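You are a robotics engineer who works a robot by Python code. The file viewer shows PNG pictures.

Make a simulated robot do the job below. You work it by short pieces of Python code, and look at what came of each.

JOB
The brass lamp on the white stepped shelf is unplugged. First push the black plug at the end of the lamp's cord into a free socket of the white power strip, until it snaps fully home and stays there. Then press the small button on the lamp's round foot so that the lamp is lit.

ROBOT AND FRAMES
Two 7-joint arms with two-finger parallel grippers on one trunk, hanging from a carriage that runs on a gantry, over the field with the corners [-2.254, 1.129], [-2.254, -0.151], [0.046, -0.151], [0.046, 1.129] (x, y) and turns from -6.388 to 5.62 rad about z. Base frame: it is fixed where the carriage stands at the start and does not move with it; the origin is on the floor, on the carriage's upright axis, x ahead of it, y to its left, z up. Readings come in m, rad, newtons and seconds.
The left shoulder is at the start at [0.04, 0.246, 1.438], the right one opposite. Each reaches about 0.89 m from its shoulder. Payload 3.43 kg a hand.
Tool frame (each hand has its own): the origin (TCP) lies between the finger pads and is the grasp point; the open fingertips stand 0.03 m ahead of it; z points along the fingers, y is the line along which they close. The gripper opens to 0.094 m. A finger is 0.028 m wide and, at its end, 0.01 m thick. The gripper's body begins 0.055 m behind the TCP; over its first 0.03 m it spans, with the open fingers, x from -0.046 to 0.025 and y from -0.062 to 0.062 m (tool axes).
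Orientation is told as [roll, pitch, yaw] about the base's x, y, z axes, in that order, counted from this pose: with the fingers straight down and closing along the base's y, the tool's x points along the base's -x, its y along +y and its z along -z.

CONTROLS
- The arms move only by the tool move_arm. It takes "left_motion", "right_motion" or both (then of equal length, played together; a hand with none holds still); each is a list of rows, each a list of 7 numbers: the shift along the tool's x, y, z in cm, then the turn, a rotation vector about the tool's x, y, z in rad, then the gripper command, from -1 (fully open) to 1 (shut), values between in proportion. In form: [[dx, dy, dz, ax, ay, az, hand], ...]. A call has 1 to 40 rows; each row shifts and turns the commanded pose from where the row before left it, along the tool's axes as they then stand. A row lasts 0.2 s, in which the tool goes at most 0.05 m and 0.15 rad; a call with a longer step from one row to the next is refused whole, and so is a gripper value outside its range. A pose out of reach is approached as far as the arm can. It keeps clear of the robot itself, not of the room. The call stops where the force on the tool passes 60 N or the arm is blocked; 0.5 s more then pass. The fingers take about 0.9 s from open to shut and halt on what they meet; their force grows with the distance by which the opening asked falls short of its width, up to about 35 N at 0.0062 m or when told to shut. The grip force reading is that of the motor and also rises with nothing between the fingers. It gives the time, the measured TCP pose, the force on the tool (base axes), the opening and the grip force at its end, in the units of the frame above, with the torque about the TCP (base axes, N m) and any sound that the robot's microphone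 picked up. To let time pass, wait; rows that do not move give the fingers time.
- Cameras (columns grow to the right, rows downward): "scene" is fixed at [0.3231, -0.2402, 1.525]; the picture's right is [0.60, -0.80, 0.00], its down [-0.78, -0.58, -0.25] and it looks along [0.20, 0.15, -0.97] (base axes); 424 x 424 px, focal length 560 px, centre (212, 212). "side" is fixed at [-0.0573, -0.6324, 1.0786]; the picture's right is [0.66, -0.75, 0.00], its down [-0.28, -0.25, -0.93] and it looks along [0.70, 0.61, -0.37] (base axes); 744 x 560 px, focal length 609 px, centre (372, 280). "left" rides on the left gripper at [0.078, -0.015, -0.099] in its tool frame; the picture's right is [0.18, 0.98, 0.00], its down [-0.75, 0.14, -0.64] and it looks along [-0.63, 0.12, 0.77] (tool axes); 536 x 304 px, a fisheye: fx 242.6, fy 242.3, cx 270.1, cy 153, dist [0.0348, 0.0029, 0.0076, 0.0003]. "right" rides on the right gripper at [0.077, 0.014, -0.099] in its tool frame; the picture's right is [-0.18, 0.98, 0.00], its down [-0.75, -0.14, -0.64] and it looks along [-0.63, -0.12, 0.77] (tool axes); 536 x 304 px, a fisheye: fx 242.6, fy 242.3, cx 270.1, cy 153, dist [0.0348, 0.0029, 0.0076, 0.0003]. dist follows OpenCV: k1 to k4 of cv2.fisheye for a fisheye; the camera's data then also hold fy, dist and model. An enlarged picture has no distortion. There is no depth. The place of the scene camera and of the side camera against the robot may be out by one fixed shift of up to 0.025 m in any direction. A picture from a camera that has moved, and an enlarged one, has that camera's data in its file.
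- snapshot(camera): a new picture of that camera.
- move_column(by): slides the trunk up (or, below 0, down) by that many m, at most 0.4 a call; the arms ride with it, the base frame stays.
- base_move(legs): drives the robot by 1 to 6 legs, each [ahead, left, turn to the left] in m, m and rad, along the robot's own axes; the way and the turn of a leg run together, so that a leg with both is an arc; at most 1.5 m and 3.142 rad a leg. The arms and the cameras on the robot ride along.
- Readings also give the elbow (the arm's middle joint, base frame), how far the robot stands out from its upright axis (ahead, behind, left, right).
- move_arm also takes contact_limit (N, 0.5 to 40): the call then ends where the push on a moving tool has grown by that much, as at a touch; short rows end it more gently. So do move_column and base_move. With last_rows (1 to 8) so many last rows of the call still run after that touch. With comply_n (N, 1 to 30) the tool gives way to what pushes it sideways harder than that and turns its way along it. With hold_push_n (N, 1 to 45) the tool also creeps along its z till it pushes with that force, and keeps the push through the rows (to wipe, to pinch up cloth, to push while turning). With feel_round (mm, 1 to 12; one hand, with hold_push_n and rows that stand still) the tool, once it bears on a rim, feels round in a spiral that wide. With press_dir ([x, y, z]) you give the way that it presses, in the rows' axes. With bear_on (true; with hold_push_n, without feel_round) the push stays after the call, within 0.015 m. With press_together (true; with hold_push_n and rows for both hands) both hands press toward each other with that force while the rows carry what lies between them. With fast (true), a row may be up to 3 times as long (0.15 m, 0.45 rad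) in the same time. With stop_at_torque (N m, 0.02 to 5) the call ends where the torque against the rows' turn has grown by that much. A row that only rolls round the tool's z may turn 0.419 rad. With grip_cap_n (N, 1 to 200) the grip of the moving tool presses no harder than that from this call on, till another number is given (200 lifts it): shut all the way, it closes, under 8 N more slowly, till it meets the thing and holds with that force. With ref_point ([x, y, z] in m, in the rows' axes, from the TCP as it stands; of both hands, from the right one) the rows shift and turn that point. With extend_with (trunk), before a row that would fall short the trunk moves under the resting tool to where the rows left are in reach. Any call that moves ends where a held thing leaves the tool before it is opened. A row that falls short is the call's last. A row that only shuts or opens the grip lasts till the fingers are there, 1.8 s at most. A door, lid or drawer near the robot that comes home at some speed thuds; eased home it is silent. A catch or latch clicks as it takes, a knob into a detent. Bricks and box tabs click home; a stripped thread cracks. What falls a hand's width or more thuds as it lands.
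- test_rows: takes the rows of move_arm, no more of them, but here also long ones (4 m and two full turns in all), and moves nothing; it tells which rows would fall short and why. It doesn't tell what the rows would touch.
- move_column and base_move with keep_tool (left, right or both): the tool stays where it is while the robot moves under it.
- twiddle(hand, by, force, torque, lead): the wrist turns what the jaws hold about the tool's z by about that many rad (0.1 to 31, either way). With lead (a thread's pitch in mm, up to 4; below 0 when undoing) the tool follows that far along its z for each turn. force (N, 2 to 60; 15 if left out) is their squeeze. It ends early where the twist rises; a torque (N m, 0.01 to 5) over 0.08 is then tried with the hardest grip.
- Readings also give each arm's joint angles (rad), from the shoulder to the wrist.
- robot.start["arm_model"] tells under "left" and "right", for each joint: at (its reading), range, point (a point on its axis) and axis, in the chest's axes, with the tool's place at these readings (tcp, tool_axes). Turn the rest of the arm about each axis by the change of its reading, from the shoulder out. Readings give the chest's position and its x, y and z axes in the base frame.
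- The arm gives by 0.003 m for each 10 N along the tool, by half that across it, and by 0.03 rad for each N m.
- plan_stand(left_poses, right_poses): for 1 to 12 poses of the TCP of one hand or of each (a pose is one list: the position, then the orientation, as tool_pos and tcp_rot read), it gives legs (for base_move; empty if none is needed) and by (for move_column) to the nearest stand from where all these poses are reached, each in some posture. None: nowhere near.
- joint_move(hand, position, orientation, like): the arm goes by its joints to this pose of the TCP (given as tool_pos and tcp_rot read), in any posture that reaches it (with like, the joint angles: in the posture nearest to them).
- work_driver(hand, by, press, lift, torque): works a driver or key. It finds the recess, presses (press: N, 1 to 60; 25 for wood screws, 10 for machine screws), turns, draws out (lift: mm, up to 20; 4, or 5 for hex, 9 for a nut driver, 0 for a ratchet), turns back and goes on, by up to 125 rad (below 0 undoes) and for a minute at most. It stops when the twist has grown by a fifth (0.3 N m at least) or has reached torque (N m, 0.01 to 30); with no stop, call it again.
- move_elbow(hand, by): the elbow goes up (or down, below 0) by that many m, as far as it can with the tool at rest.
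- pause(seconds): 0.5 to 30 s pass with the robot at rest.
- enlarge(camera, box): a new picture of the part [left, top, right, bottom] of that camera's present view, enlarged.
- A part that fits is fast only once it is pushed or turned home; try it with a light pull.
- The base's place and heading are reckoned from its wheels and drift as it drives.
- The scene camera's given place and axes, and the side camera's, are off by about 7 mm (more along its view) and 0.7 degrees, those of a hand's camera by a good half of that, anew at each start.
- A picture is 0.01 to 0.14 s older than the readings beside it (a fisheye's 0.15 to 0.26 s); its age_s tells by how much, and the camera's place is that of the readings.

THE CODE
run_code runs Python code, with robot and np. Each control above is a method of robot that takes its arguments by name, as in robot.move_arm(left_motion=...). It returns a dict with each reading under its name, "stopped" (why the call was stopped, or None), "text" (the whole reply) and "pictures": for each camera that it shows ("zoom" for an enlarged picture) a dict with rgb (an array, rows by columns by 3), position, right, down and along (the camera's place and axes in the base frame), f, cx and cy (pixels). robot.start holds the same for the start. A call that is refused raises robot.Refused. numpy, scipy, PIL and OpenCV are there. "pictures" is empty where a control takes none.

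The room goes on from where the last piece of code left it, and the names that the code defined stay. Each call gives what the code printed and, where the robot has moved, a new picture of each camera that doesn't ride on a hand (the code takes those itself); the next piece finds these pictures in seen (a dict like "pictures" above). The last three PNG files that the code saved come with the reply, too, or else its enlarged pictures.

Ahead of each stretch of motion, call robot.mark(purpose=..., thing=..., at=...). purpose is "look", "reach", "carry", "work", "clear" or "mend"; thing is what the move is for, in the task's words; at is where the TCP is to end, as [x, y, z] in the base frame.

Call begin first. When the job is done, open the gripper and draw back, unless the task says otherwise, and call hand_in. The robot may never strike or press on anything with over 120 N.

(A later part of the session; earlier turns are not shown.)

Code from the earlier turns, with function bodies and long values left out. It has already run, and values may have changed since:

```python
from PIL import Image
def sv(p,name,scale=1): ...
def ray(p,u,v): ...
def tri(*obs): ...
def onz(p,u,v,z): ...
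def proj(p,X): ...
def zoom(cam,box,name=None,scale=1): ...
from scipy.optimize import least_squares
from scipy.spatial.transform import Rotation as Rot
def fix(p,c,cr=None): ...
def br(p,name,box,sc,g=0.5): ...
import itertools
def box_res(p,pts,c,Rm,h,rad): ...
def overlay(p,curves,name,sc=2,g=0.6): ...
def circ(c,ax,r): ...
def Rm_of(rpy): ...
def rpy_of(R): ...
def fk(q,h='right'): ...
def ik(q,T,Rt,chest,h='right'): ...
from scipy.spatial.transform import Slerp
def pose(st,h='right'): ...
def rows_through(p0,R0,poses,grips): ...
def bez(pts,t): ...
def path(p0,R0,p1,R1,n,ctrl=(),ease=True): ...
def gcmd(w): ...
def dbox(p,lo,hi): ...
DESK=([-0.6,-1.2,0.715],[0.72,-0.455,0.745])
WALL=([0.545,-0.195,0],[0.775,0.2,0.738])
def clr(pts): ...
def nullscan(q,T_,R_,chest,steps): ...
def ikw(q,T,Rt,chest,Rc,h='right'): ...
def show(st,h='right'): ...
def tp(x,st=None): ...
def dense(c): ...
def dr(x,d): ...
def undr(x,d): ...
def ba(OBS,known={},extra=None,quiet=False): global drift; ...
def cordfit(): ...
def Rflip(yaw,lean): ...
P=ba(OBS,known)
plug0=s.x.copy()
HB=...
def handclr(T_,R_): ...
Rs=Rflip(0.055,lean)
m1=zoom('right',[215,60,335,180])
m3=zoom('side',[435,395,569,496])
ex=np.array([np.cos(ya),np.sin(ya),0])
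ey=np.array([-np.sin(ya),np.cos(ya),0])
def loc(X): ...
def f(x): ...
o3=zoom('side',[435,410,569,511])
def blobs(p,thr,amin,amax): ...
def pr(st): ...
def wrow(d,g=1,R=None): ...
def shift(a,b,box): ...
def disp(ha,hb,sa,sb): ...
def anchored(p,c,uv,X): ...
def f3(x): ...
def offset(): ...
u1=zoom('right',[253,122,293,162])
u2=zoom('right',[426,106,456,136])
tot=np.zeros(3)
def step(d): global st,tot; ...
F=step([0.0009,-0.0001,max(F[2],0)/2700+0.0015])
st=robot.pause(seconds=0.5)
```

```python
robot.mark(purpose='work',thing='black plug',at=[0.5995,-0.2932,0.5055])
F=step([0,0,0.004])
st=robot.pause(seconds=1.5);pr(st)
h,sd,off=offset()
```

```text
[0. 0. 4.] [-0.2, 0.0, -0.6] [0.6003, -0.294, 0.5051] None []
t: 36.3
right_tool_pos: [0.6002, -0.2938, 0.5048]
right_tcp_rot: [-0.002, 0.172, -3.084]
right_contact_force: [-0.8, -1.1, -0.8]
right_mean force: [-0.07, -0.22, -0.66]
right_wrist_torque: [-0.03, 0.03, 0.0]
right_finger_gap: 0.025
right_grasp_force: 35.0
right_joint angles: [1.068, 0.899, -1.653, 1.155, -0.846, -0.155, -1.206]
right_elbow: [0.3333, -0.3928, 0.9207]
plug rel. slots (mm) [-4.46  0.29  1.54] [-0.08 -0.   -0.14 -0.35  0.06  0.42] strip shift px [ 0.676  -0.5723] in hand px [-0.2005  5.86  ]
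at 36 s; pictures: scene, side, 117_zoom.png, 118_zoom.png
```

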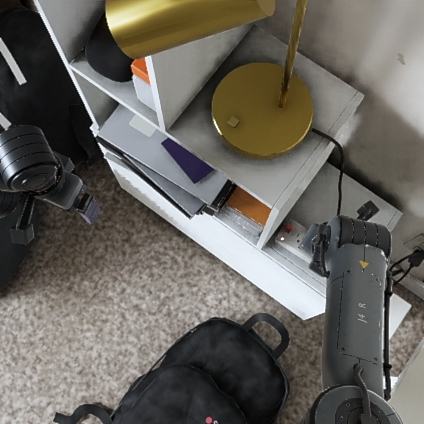

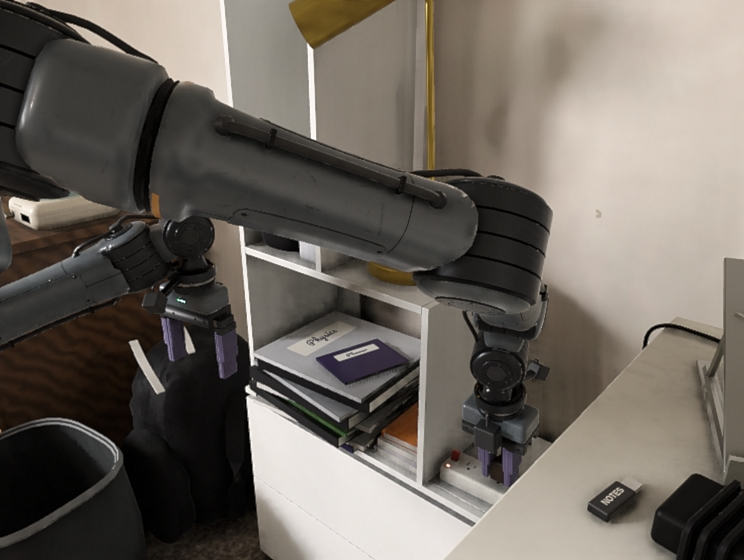

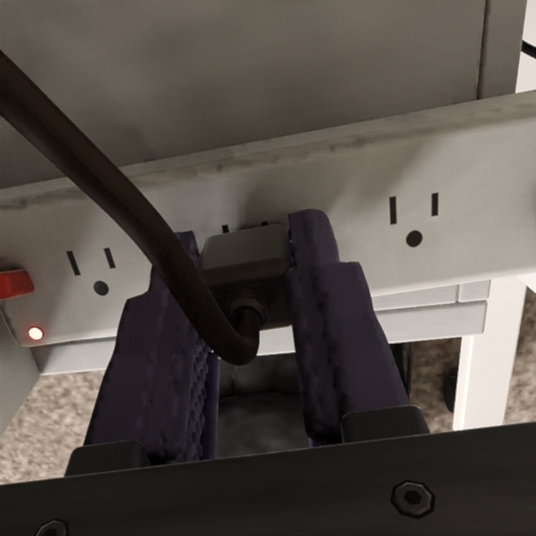

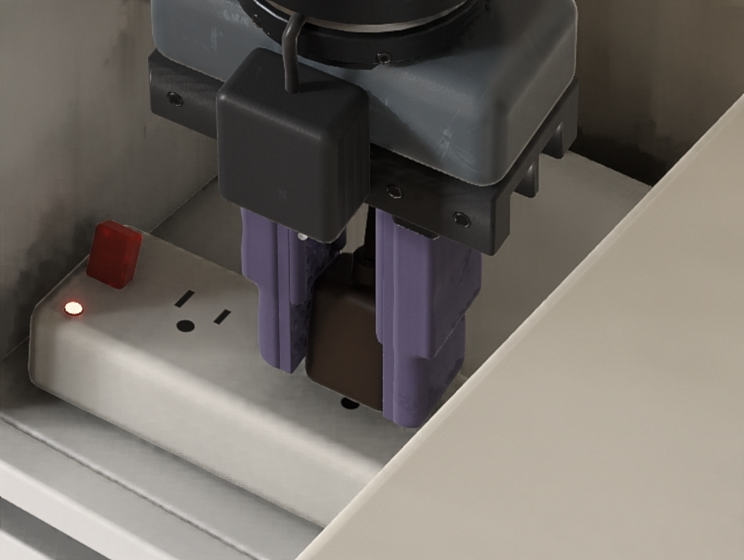

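```python
import glob
fs=sorted(glob.glob('*_zoom.png'));print(fs[-45:])
for fn in fs:
    im=np.array(Image.open(fn).convert('RGB'))
    if im.shape!=(560,744,3) or int(fn[:3])<55: continue
    try:
        a=shift(o3,{'rgb':im},(50,210,150,330))
        if np.abs(a).max()>3: continue
        print(fn,'strip',a,'plug corner',shift(o3,{'rgb':im},(304,372,336,402))-a,'finger',shift(o3,{'rgb':im},(255,290,300,385))-a,'flange',shift(o3,{'rgb':im},(370,40,410,80))-a)
    except Exception as e: print(fn,'x')
```

```text
[]
at 36 s; pictures: none, as the robot has not moved
```

```python
pA=np.array([0.5995,-0.2935,0.505]);pB=pA-0.0499*ey+0.0012*ex+[0,0,0.024]
ps=path(pA,Rs,pB,Rs,8,ctrl=[pA+[0,0,0.05],pB+[0,0,0.025]])
robot.mark(purpose='mend',thing='black plug',at=pB.tolist())
st=robot.move_arm(right_motion=rows_through(pA,Rs,ps,[1]*8));pr(st)
v1=zoom('right',[170,20,390,240]);br(v1,'v1.png',(0,0,536,536),2,0.8)
v2=zoom('right',[235,80,315,160]);br(v2,'v2.png',(0,0,536,536),2)
v3=zoom('side',[455,395,589,496]);br(v3,'v3.png',(0,0,744,560),2,0.7)
```

```text
t: 38.2
right_tool_pos: [0.6034, -0.3439, 0.5299]
right_tcp_rot: [-0.001, 0.17, -3.084]
right_contact_force: [-0.1, 0.4, -1.5]
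right_wrist_torque: [-0.02, 0.02, -0.01]
right_finger_gap: 0.025
right_grasp_force: 34.7
right_joint angles: [1.098, 0.983, -1.641, 1.141, -0.876, -0.096, -1.285]
right_elbow: [0.3242, -0.4139, 0.9377]
at 38 s; pictures: scene, side, v1.png, v2.png, v3.png
```

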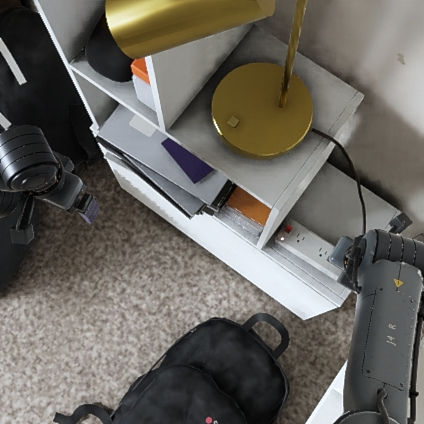

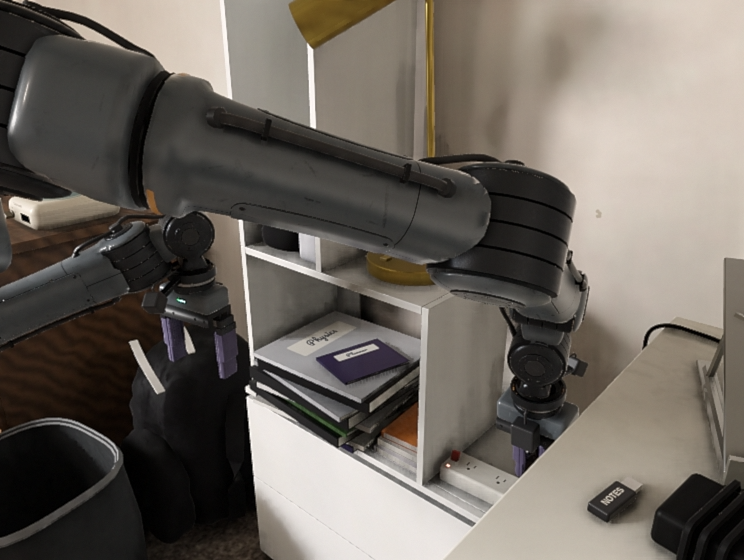

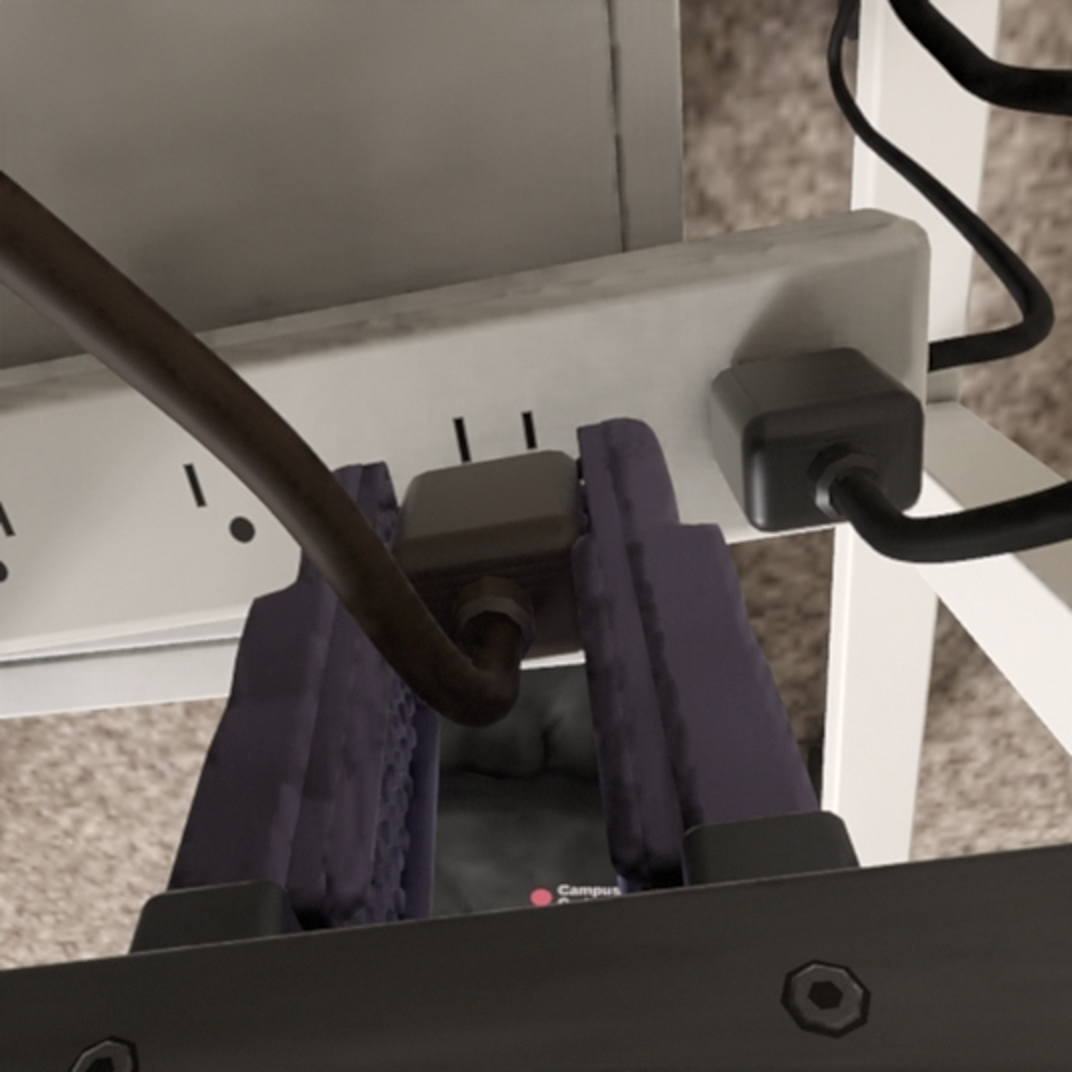

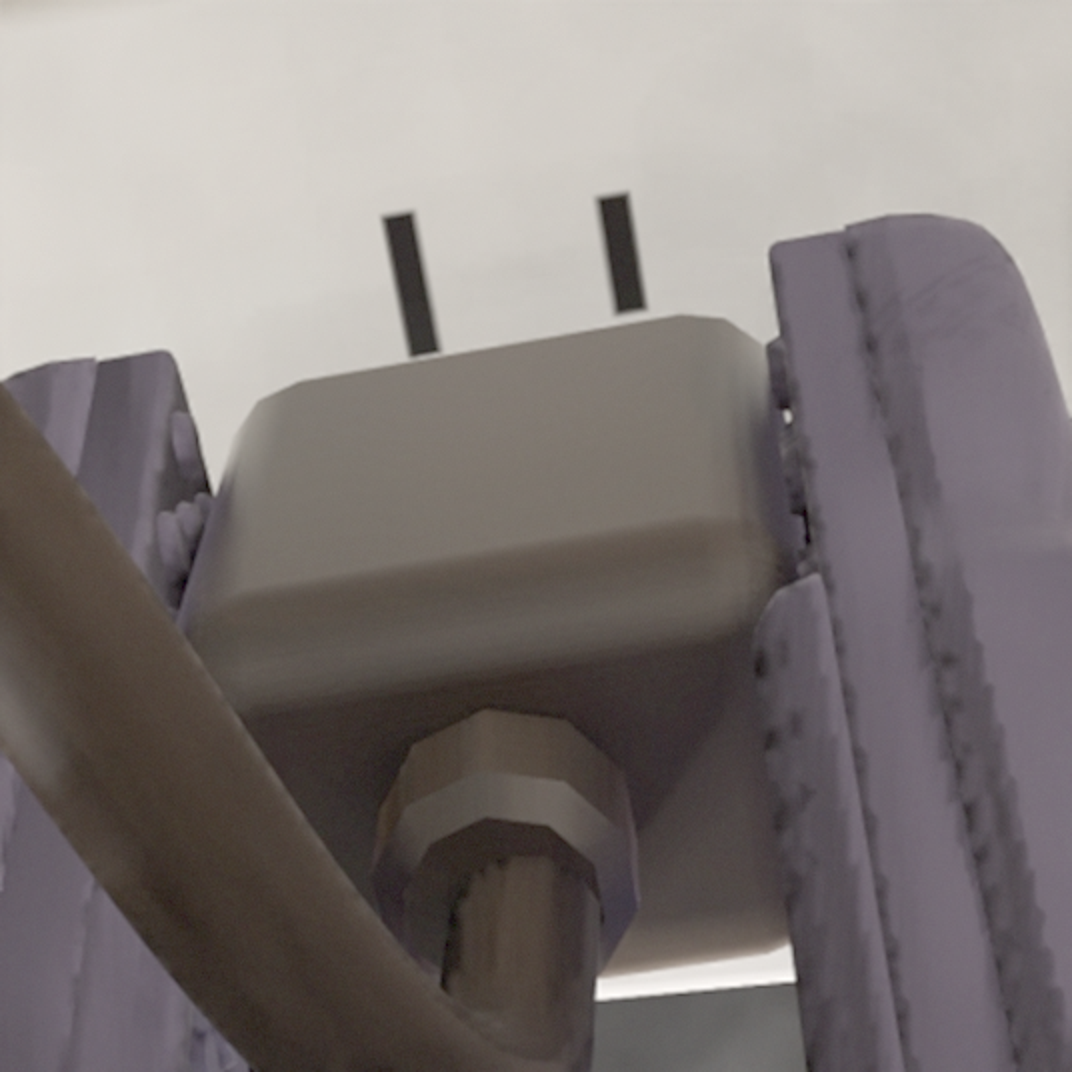

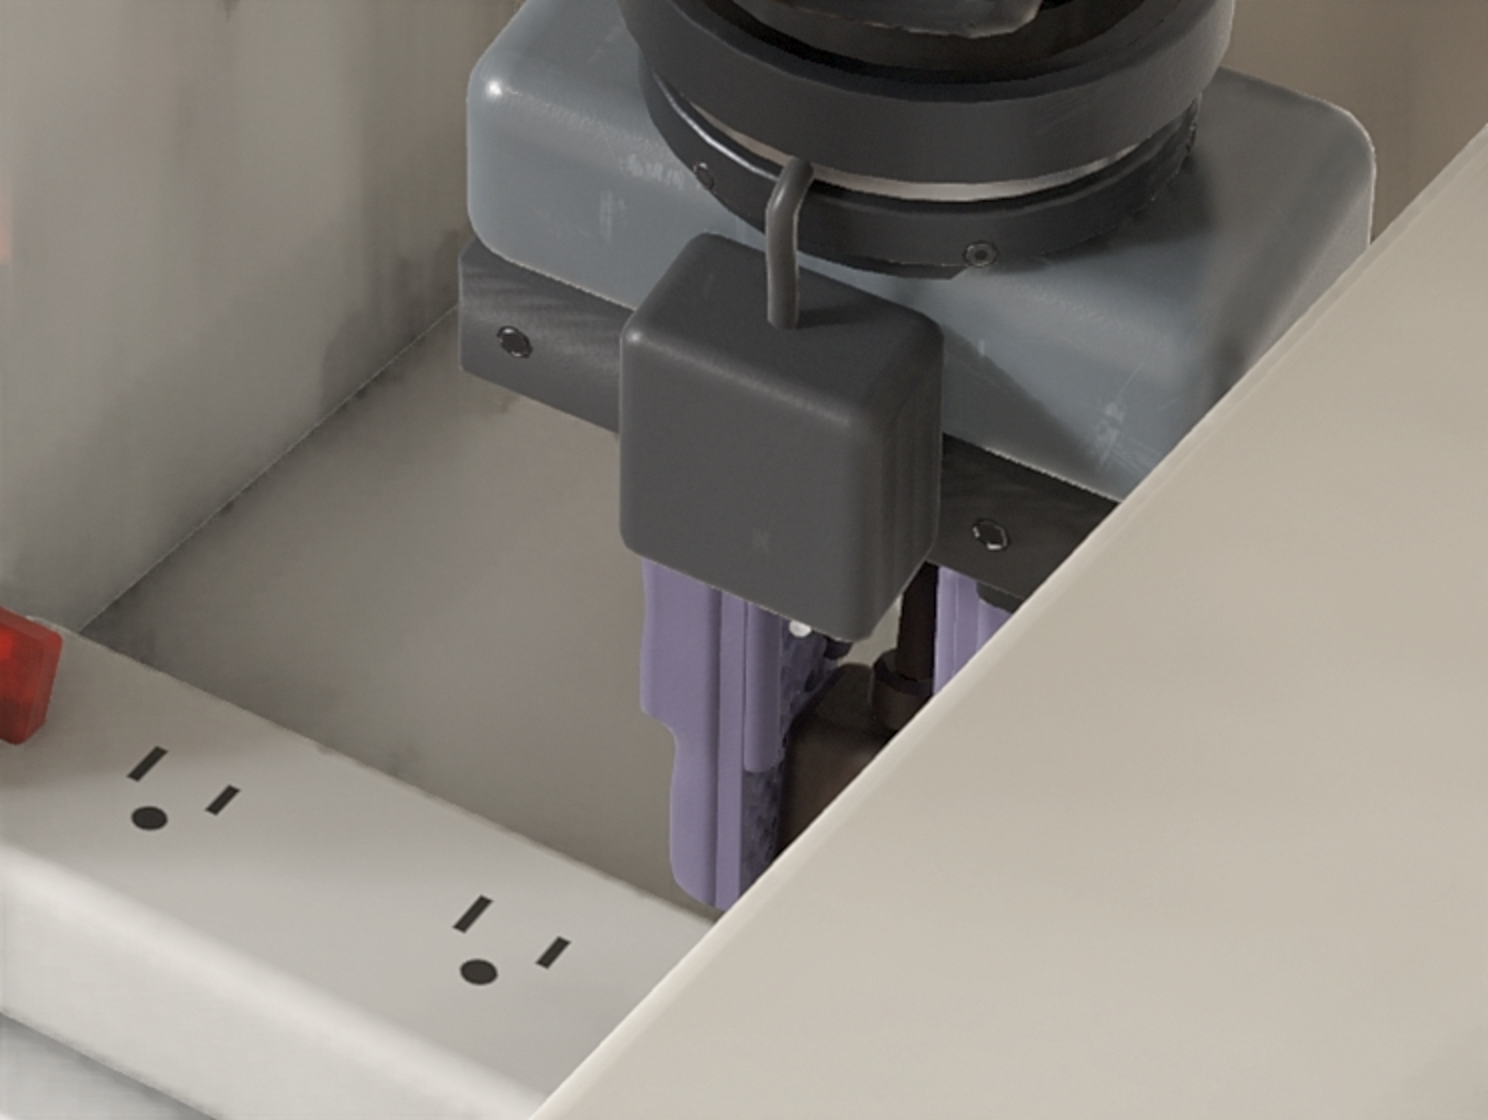

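```python
V2=fix(v2,'right')
sl_=[loc(onz(V2,u/2,v/2,0.465)) for u,v in [(411.5,284),(622.5,253)]];print(sl_)
s7=np.array([(300,382),(400,364),(500,346),(600,328),(680,314),(740,328),(760,341),(255,407),(232,452),(215,500),(185,610),(640,971),(700,961),(760,951)])/2
def f4(x):
    Rm=Rot.from_euler('xyz',x[3:6]).as_matrix()
    return np.r_[box_res(V2,s7,x[:3],Rm,plug0[6:9],plug0[9])/0.0001,(x[2]-(v2['position'][2]-m1['position'][2]+0.5064+0.0027))/0.0007,x[3]/0.01,x[4]/0.03]
s=least_squares(f4,[0.607,-0.343,0.509,0,0,0.06],x_scale=0.01);print(s.x,np.abs(s.fun).max())
Rp=Rot.from_euler('xyz',s.x[3:6]).as_matrix();pb=s.x[:3]-Rp[:,2]*plug0[8];print('plug bottom rel slots',loc(pb)-np.mean(sl_,0))
```

```text
[array([  0.6, -45.9,  -0.3]), array([  0.4, -57.8,  -0.3])]
[ 0.608  -0.3454  0.5106  0.0029  0.0398  0.0688] 1.4926506597784817
plug bottom rel slots [-3.3  -0.25 28.7 ]
at 38 s; pictures: none, as the robot has not moved
```

```python
Rt=Rot.from_rotvec(-0.032*ey).as_matrix();Rs2=Rt@Rs
piv=pB+0.0203*Rs[:,2]-[0,0,0.017]
pB2=piv+Rt@(pB-piv)
ps=[(pB2-[0,0,z],Rs2) for z in (0.004,0.008,0.012,0.016,0.020,0.023,0.025,0.027,0.0285,0.030,0.031,0.032,0.033)]
robot.mark(purpose='work',thing='black plug',at=(pB2-[0,0,0.029]).tolist())
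st=robot.move_arm(right_motion=rows_through(pB,Rs,ps,[1]*len(ps)),contact_limit=5);pr(st)
Rs=Rs2
st=robot.pause(seconds=0.5);pr(st)
w1=zoom('right',[170,20,390,240]);br(w1,'v1.png',(0,0,536,536),2,0.8)
w2=zoom('right',[235,80,315,160]);br(w2,'v2.png',(0,0,536,536),2)
```

```text
t: 40.9
right_tool_pos: [0.6029, -0.3439, 0.5021]
right_tcp_rot: [-0.002, 0.202, -3.084]
right_contact_force: [0.0, -0.4, -1.2]
right_wrist_torque: [-0.08, 0.13, 0.01]
right_finger_gap: 0.025
right_grasp_force: 35.3
right_joint angles: [1.04, 0.955, -1.646, 1.1, -0.782, -0.099, -1.3]
right_elbow: [0.318, -0.4086, 0.9246]
heard: snap
stopped in row 11 (right hand): the force on the tool changed by as much as was asked; the commanded pose now lies on the row's line, as far along as the tool got
t: 41.4
right_tool_pos: [0.6029, -0.3439, 0.5021]
right_tcp_rot: [-0.002, 0.202, -3.084]
right_contact_force: [0.7, -0.8, -2.1]
right_mean force: [-0.28, -0.27, -1.89]
right_wrist_torque: [-0.08, 0.1, -0.04]
right_finger_gap: 0.025
right_grasp_force: 35.0
right_joint angles: [1.04, 0.955, -1.646, 1.1, -0.782, -0.099, -1.3]
right_elbow: [0.318, -0.4086, 0.9246]
at 41 s; pictures: scene, side, v1.png, v2.png
```

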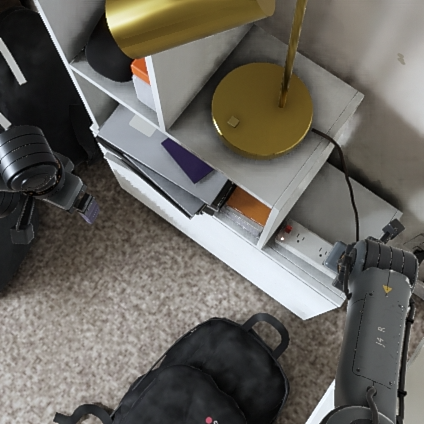

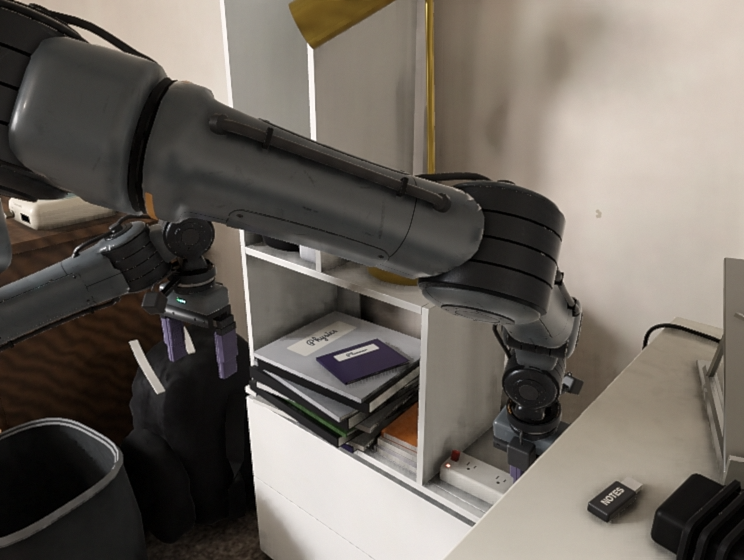

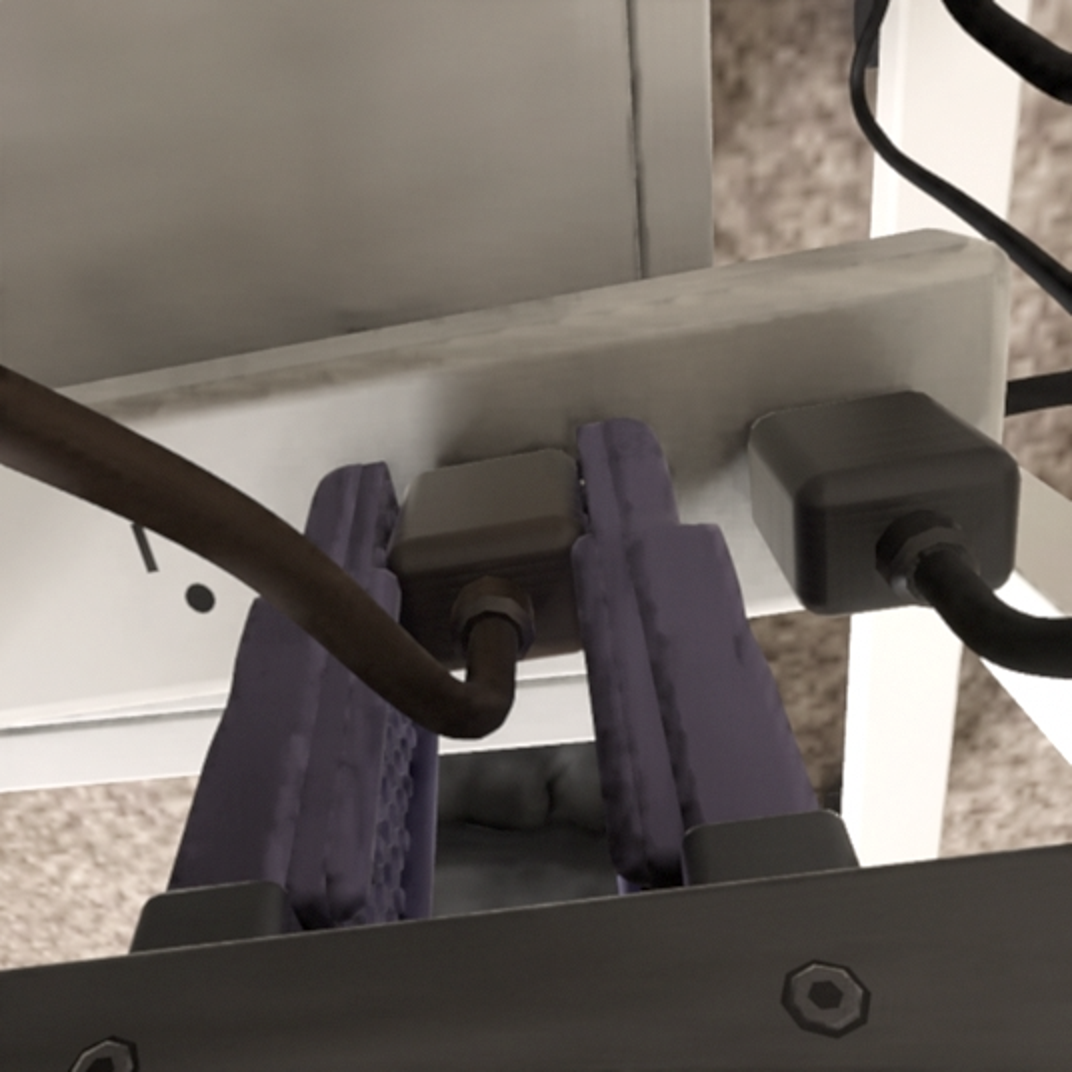

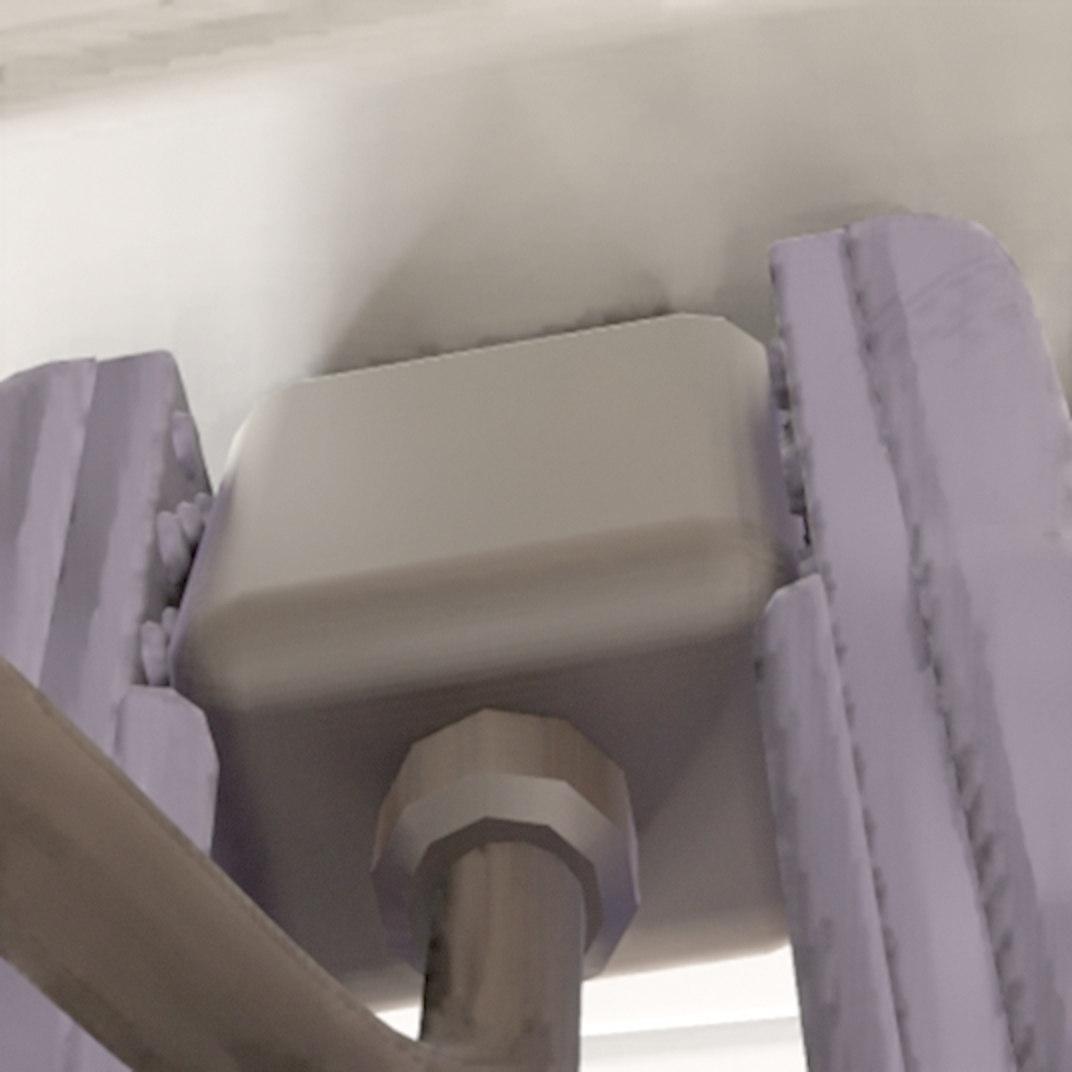

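```python
robot.mark(purpose='work',thing='black plug',at=[0.6029,-0.3439,0.502])
F=step([-0.0012,0.0002,-0.0045])
st=robot.move_arm(right_motion=[wrow([0.0005,-0.0001,0.0019])]*3+[wrow([0,0,0])]*2);pr(st)
x1=zoom('right',[170,20,390,240]);br(x1,'v1.png',(0,0,536,536),2,0.8)
x3=zoom('side',[435,410,569,511]);print('strip',shift(o3,x3,(50,210,150,330)),'other plug in hand cam',shift(w1,x1,(370,190,510,310)),'hole',shift(w1,x1,(85,285,115,312)),'shelf',shift(w1,x1,(300,60,380,120)))
```

```text
[-1.2  0.2 -4.5] [-0.6, -1.4, 7.5] [0.6031, -0.3439, 0.502] None []
t: 43.2
right_tool_pos: [0.6017, -0.3427, 0.5021]
right_tcp_rot: [-0.002, 0.204, -3.084]
right_contact_force: [0.0, 0.4, -4.7]
right_mean force: [0.18, -0.16, -4.65]
right_wrist_torque: [-0.09, 0.05, -0.02]
right_finger_gap: 0.025
right_grasp_force: 35.2
right_joint angles: [1.038, 0.958, -1.644, 1.105, -0.782, -0.103, -1.299]
right_elbow: [0.3198, -0.4095, 0.9233]
strip [-1.2656 -3.1791] other plug in hand cam [ 0.4371 -0.2192] hole [-0.0102 -0.0419] shelf [3.0266 0.6352]
at 43 s; pictures: scene, side, v1.png
```

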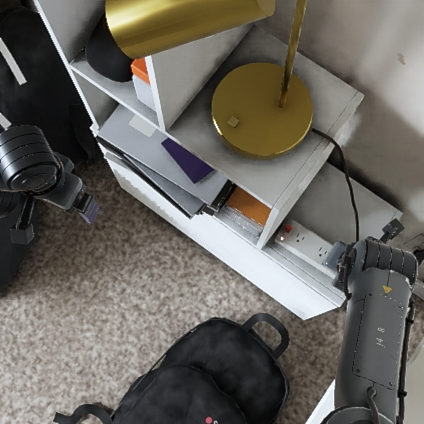

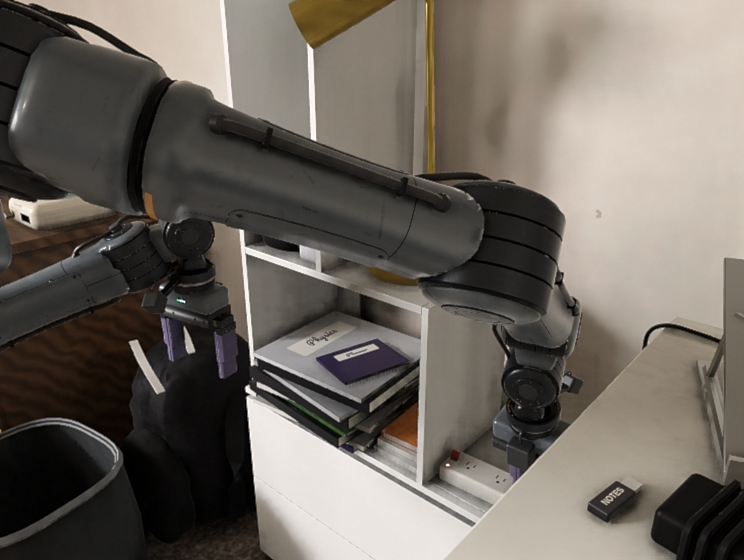

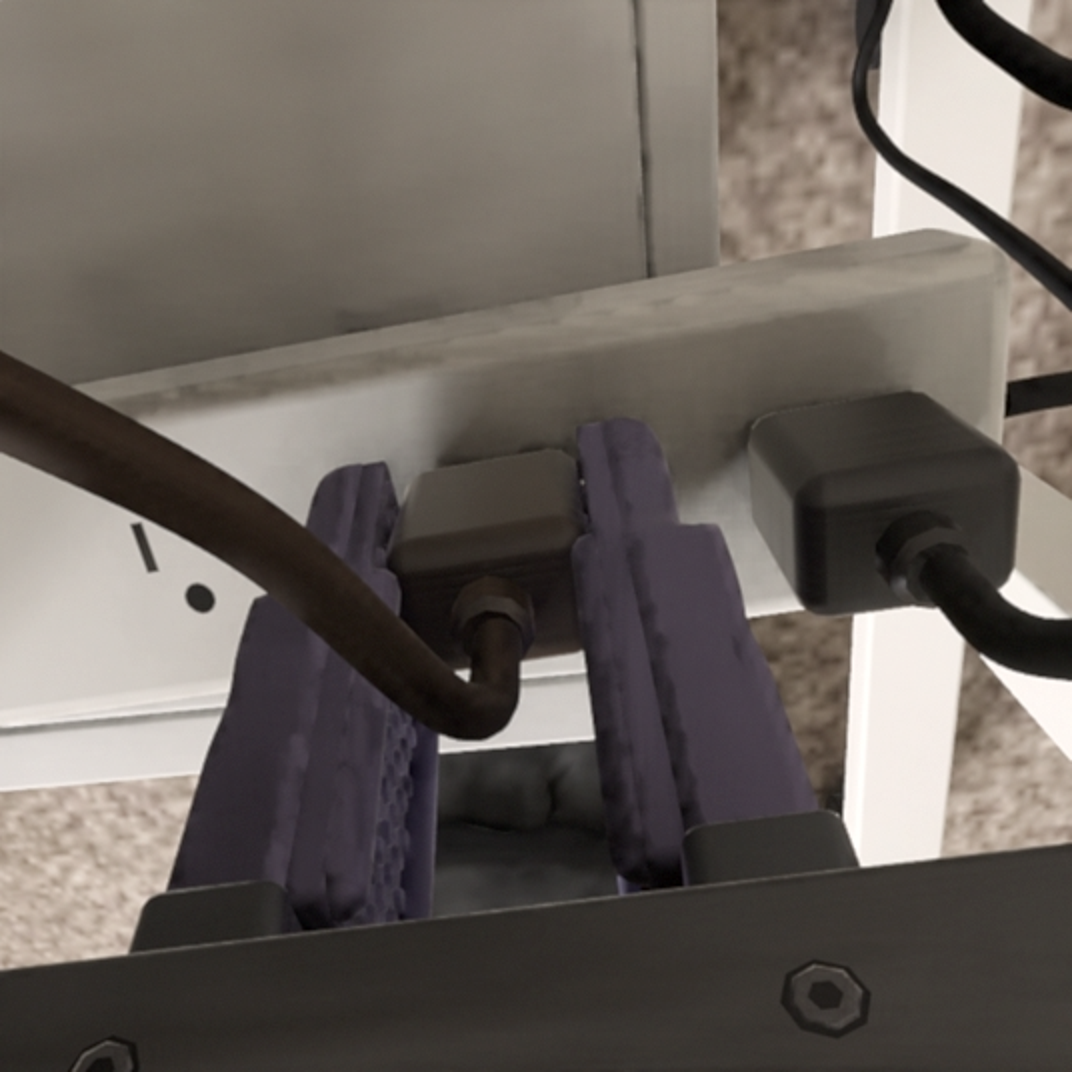

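```python
btn=P['btn'];Rb=Rflip(0.45,np.radians(42));EDGE=np.array([-0.013,0,0.03])
Tb=btn-Rb@EDGE;Tb0=Tb+[0,0,0.022]
pS=np.array([0.6025,-0.3435,0.5018]);pU=pS-0.05*Rs[:,2]
n=17;sl=Slerp([0,1],Rot.from_matrix([Rs,Rb]))
cp=[pU,pU+[-0.05,0,0.24],np.array([0.53,-0.33,0.89]),Tb0+[-0.04,-0.05,0.06],Tb0]
tt=np.linspace(0,1,400);cv=np.array([bez(cp,t) for t in tt]);L=np.r_[0,np.cumsum(np.linalg.norm(np.diff(cv,axis=0),axis=1))];print(L[-1])
wts=np.array([0.7,0.9]+[1]*11+[0.85,0.65,0.45,0.25]);fr=np.cumsum(wts)/wts.sum()
ps=[(pS-d*Rs[:,2],Rs) for d in (0.012,0.028,0.05)]+[(bez(cp,np.interp(f_*L[-1],L,tt)),sl(np.clip((f_-0.15)/0.85,0,1)).as_matrix()) for f_ in fr]
q=st['right_joint angles'];ch=np.array(st['chest position']);Rc=np.array(st['chest axes']).T
OB={'wall':WALL,'foot':([0.57,-0.16,0.73],[0.72,-0.01,0.758]),'pole':([0.667,-0.112,0.75],[0.679,-0.1,1.25]),'div':([0.543,0.009,0.7],[0.78,0.03,1.4]),'shade':([0.46,-0.13,1.055],[0.7,0.03,1.25]),'desk':DESK}
for T_,R_ in ps+[(Tb-[0,0,0.004],Rb)]:
    q,e,pts,axs=ikw(q,T_,R_,ch,Rc)
    HB2=[b for i,b in enumerate(HB) if i not in(4,5)]+[([-0.014,-0.015,-0.055],[0.014,0.015,0.03])]
    cs=np.array([T_+R_@np.array(c) for lo,hi in HB2 for c in itertools.product(*zip(lo,hi))])
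    A_=np.vstack([np.linspace(pts[a],pts[b],10) for a,b in [(3,4),(4,5)]])
    print(np.round(T_,3),round(e,3),'el',np.round(pts[3],2),{k:round(float(min(min(dbox(c,*b) for c in cs),min(dbox(c,*b) for c in A_)-0.05)),3) for k,b in OB.items()})
print(q)
GR=gcmd(0.037)
rowsB=rows_through(pS,Rs,ps,[GR]*7+[1]*13)
print(robot.test_rows(right_motion=rowsB+[wrow([0,0,-0.028],1,Rb)])['text'])
```

```text
0.5270675107611628
[ 0.6   -0.344  0.514] 0.0 el [ 0.32 -0.42  0.93] {'wall': 0.095, 'foot': 0.138, 'pole': 0.207, 'div': 0.305, 'shade': 0.276, 'desk': 0.053}
[ 0.597 -0.344  0.529] 0.0 el [ 0.31 -0.43  0.94] {'wall': 0.095, 'foot': 0.137, 'pole': 0.208, 'div': 0.305, 'shade': 0.274, 'desk': 0.054}
[ 0.592 -0.344  0.551] 0.0 el [ 0.31 -0.44  0.95] {'wall': 0.096, 'foot': 0.137, 'pole': 0.21, 'div': 0.303, 'shade': 0.27, 'desk': 0.056}
[ 0.587 -0.344  0.575] 0.0 el [ 0.3  -0.45  0.96] {'wall': 0.096, 'foot': 0.137, 'pole': 0.207, 'div': 0.301, 'shade': 0.263, 'desk': 0.06}
[ 0.581 -0.344  0.607] 0.0 el [ 0.29 -0.46  0.98] {'wall': 0.095, 'foot': 0.132, 'pole': 0.202, 'div': 0.3, 'shade': 0.246, 'desk': 0.057}
[ 0.574 -0.342  0.641] 0.0 el [ 0.28 -0.47  0.99] {'wall': 0.094, 'foot': 0.13, 'pole': 0.201, 'div': 0.298, 'shade': 0.226, 'desk': 0.057}
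[ 0.567 -0.34   0.676] 0.0 el [ 0.26 -0.48  1.  ] {'wall': 0.092, 'foot': 0.127, 'pole': 0.202, 'div': 0.296, 'shade': 0.212, 'desk': 0.058}
[ 0.561 -0.336  0.711] 0.0 el [ 0.24 -0.49  1.02] {'wall': 0.093, 'foot': 0.124, 'pole': 0.203, 'div': 0.292, 'shade': 0.199, 'desk': 0.062}
[ 0.556 -0.328  0.746] 0.0 el [ 0.23 -0.5   1.02] {'wall': 0.104, 'foot': 0.127, 'pole': 0.203, 'div': 0.286, 'shade': 0.187, 'desk': 0.08}
[ 0.551 -0.316  0.779] 0.0 el [ 0.22 -0.51  1.03] {'wall': 0.103, 'foot': 0.134, 'pole': 0.199, 'div': 0.274, 'shade': 0.168, 'desk': 0.107}
[ 0.548 -0.297  0.809] 0.0 el [ 0.22 -0.51  1.03] {'wall': 0.095, 'foot': 0.12, 'pole': 0.183, 'div': 0.257, 'shade': 0.148, 'desk': 0.14}
[ 0.548 -0.271  0.833] 0.0 el [ 0.23 -0.5   1.04] {'wall': 0.086, 'foot': 0.105, 'pole': 0.161, 'div': 0.232, 'shade': 0.125, 'desk': 0.173}
[ 0.55  -0.239  0.848] 0.0 el [ 0.24 -0.49  1.04] {'wall': 0.082, 'foot': 0.088, 'pole': 0.134, 'div': 0.201, 'shade': 0.096, 'desk': 0.205}
[ 0.555 -0.205  0.855] 0.0 el [ 0.26 -0.48  1.04] {'wall': 0.084, 'foot': 0.072, 'pole': 0.107, 'div': 0.168, 'shade': 0.066, 'desk': 0.234}
[ 0.562 -0.17   0.855] 0.0 el [ 0.28 -0.47  1.04] {'wall': 0.084, 'foot': 0.065, 'pole': 0.083, 'div': 0.135, 'shade': 0.039, 'desk': 0.241}
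[ 0.571 -0.136  0.849] 0.0 el [ 0.3  -0.45  1.03] {'wall': 0.079, 'foot': 0.059, 'pole': 0.068, 'div': 0.102, 'shade': 0.011, 'desk': 0.236}
[ 0.58  -0.108  0.84 ] 0.0 el [ 0.32 -0.44  1.02] {'wall': 0.07, 'foot': 0.05, 'pole': 0.052, 'div': 0.076, 'shade': 0.005, 'desk': 0.229}
[ 0.588 -0.089  0.83 ] 0.0 el [ 0.33 -0.43  1.02] {'wall': 0.06, 'foot': 0.04, 'pole': 0.045, 'div': 0.058, 'shade': 0.001, 'desk': 0.223}
[ 0.594 -0.077  0.821] 0.0 el [ 0.33 -0.42  1.01] {'wall': 0.051, 'foot': 0.031, 'pole': 0.041, 'div': 0.047, 'shade': 0.001, 'desk': 0.218}
[ 0.598 -0.072  0.815] 0.0 el [ 0.34 -0.42  1.01] {'wall': 0.045, 'foot': 0.025, 'pole': 0.039, 'div': 0.042, 'shade': 0.004, 'desk': 0.215}
[ 0.598 -0.072  0.789] 0.0 el [ 0.33 -0.42  1.  ] {'wall': 0.019, 'foot': 0.0, 'pole': 0.039, 'div': 0.042, 'shade': 0.026, 'desk': 0.204}
[ 1.3486  1.0198 -1.4347  1.9952 -0.9321 -0.5599 -1.0802]
every row is in reach
at 43 s; pictures: scene, side
```

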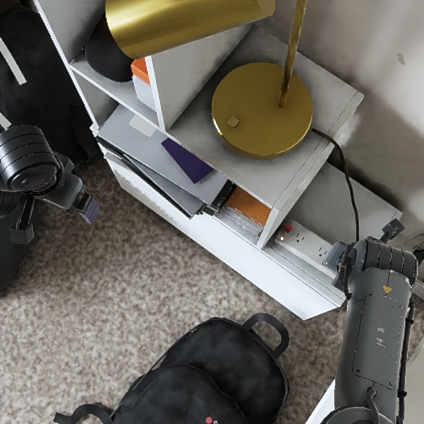

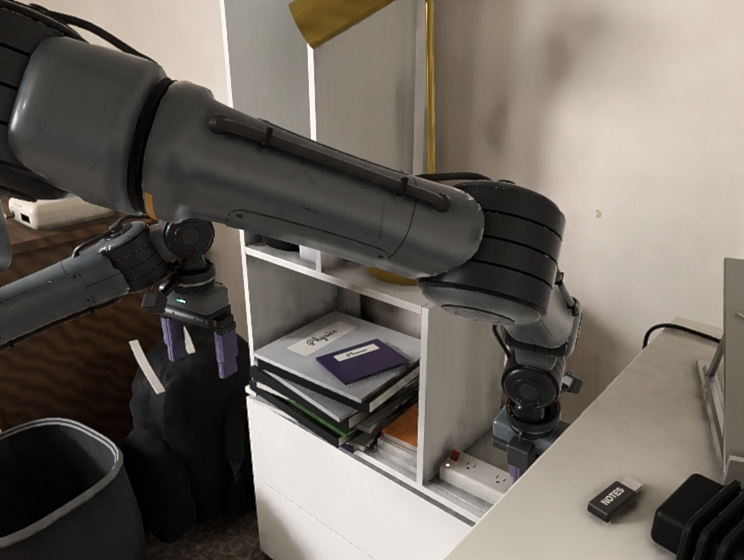

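```python
Rb=Rflip(0.55,np.radians(52));Tb=btn-Rb@EDGE;Tb0=Tb+[0,0,0.018]
sl=Slerp([0,1],Rot.from_matrix([Rs,Rb]))
cp=[pU,pU+[-0.045,0,0.22],np.array([0.54,-0.32,0.86]),Tb0+[-0.035,-0.06,0.04],Tb0]
cv=np.array([bez(cp,t) for t in tt]);L=np.r_[0,np.cumsum(np.linalg.norm(np.diff(cv,axis=0),axis=1))]
ps=[(pS-d*Rs[:,2],Rs) for d in (0.012,0.028,0.05)]+[(bez(cp,np.interp(f_*L[-1],L,tt)),sl(np.clip((f_-0.15)/0.85,0,1)).as_matrix()) for f_ in fr]
q=st['right_joint angles'];mins={k:9 for k in OB}
for T_,R_ in ps:
    q,e,pts,axs=ikw(q,T_,R_,ch,Rc)
    cs=np.array([T_+R_@np.array(c) for lo,hi in HB2 for c in itertools.product(*zip(lo,hi))]);A_=np.vstack([np.linspace(pts[a],pts[b],10) for a,b in [(3,4),(4,5)]])
    for k,b in OB.items(): mins[k]=min(mins[k],round(float(min(min(dbox(c,*b) for c in cs),min(dbox(c,*b) for c in A_)-0.05)),3))
print(mins,q)
rowsB=rows_through(pS,Rs,ps,[GR]*7+[1]*13)
t_=robot.test_rows(right_motion=rowsB+[wrow([0,0,-0.028],1,Rb)])['text'];print(t_)
if min(mins.values())>0.018 and t_.startswith('every'):
    robot.mark(purpose='clear',thing='black plug',at=pS.tolist())
    st=robot.move_arm(right_motion=[wrow([-0.0003,0,-0.0016]),wrow([0,0,0],GR)]);pr(st)
    y1=zoom('right',[170,20,390,240]);br(y1,'v1.png',(0,0,536,536),2,0.8)
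    if 0.033<st['right_finger_gap']<0.041 and not st['stopped']:
        robot.mark(purpose='reach',thing="button on the lamp's foot",at=Tb0.tolist())
        st=robot.move_arm(right_motion=rowsB);pr(st)
        y2=robot.snapshot(camera='right')['pictures']['right'];sv(y2,'r.png',2)
        y3=zoom('scene',[265,180,415,330],'z.png',2)
```

```text
{'wall': 0.041, 'foot': 0.021, 'pole': 0.047, 'div': 0.054, 'shade': 0.055, 'desk': 0.053} [ 1.2941  1.1563 -1.449   2.0881 -0.6221 -0.5454 -1.3332]
every row is in reach
t: 44.2
right_tool_pos: [0.602, -0.3439, 0.5037]
right_tcp_rot: [-0.002, 0.206, -3.083]
right_contact_force: [0.9, 0.3, 0.1]
right_wrist_torque: [-0.03, -0.02, -0.02]
right_finger_gap: 0.0371
right_grasp_force: 0.0
right_joint angles: [1.038, 0.958, -1.644, 1.103, -0.782, -0.101, -1.3]
right_elbow: [0.3198, -0.4095, 0.9233]
t: 48.7
right_tool_pos: [0.5945, -0.0746, 0.8091]
right_tcp_rot: [-0.007, 0.903, -2.598]
right_contact_force: [-0.2, -0.7, -0.2]
right_wrist_torque: [-0.03, 0.01, -0.02]
right_finger_gap: 0.0
right_grasp_force: 27.0
right_joint angles: [1.269, 1.154, -1.41, 2.089, -0.646, -0.546, -1.326]
right_elbow: [0.3003, -0.4576, 0.994]
at 49 s; pictures: scene, side, v1.png, r.png, z.png
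```

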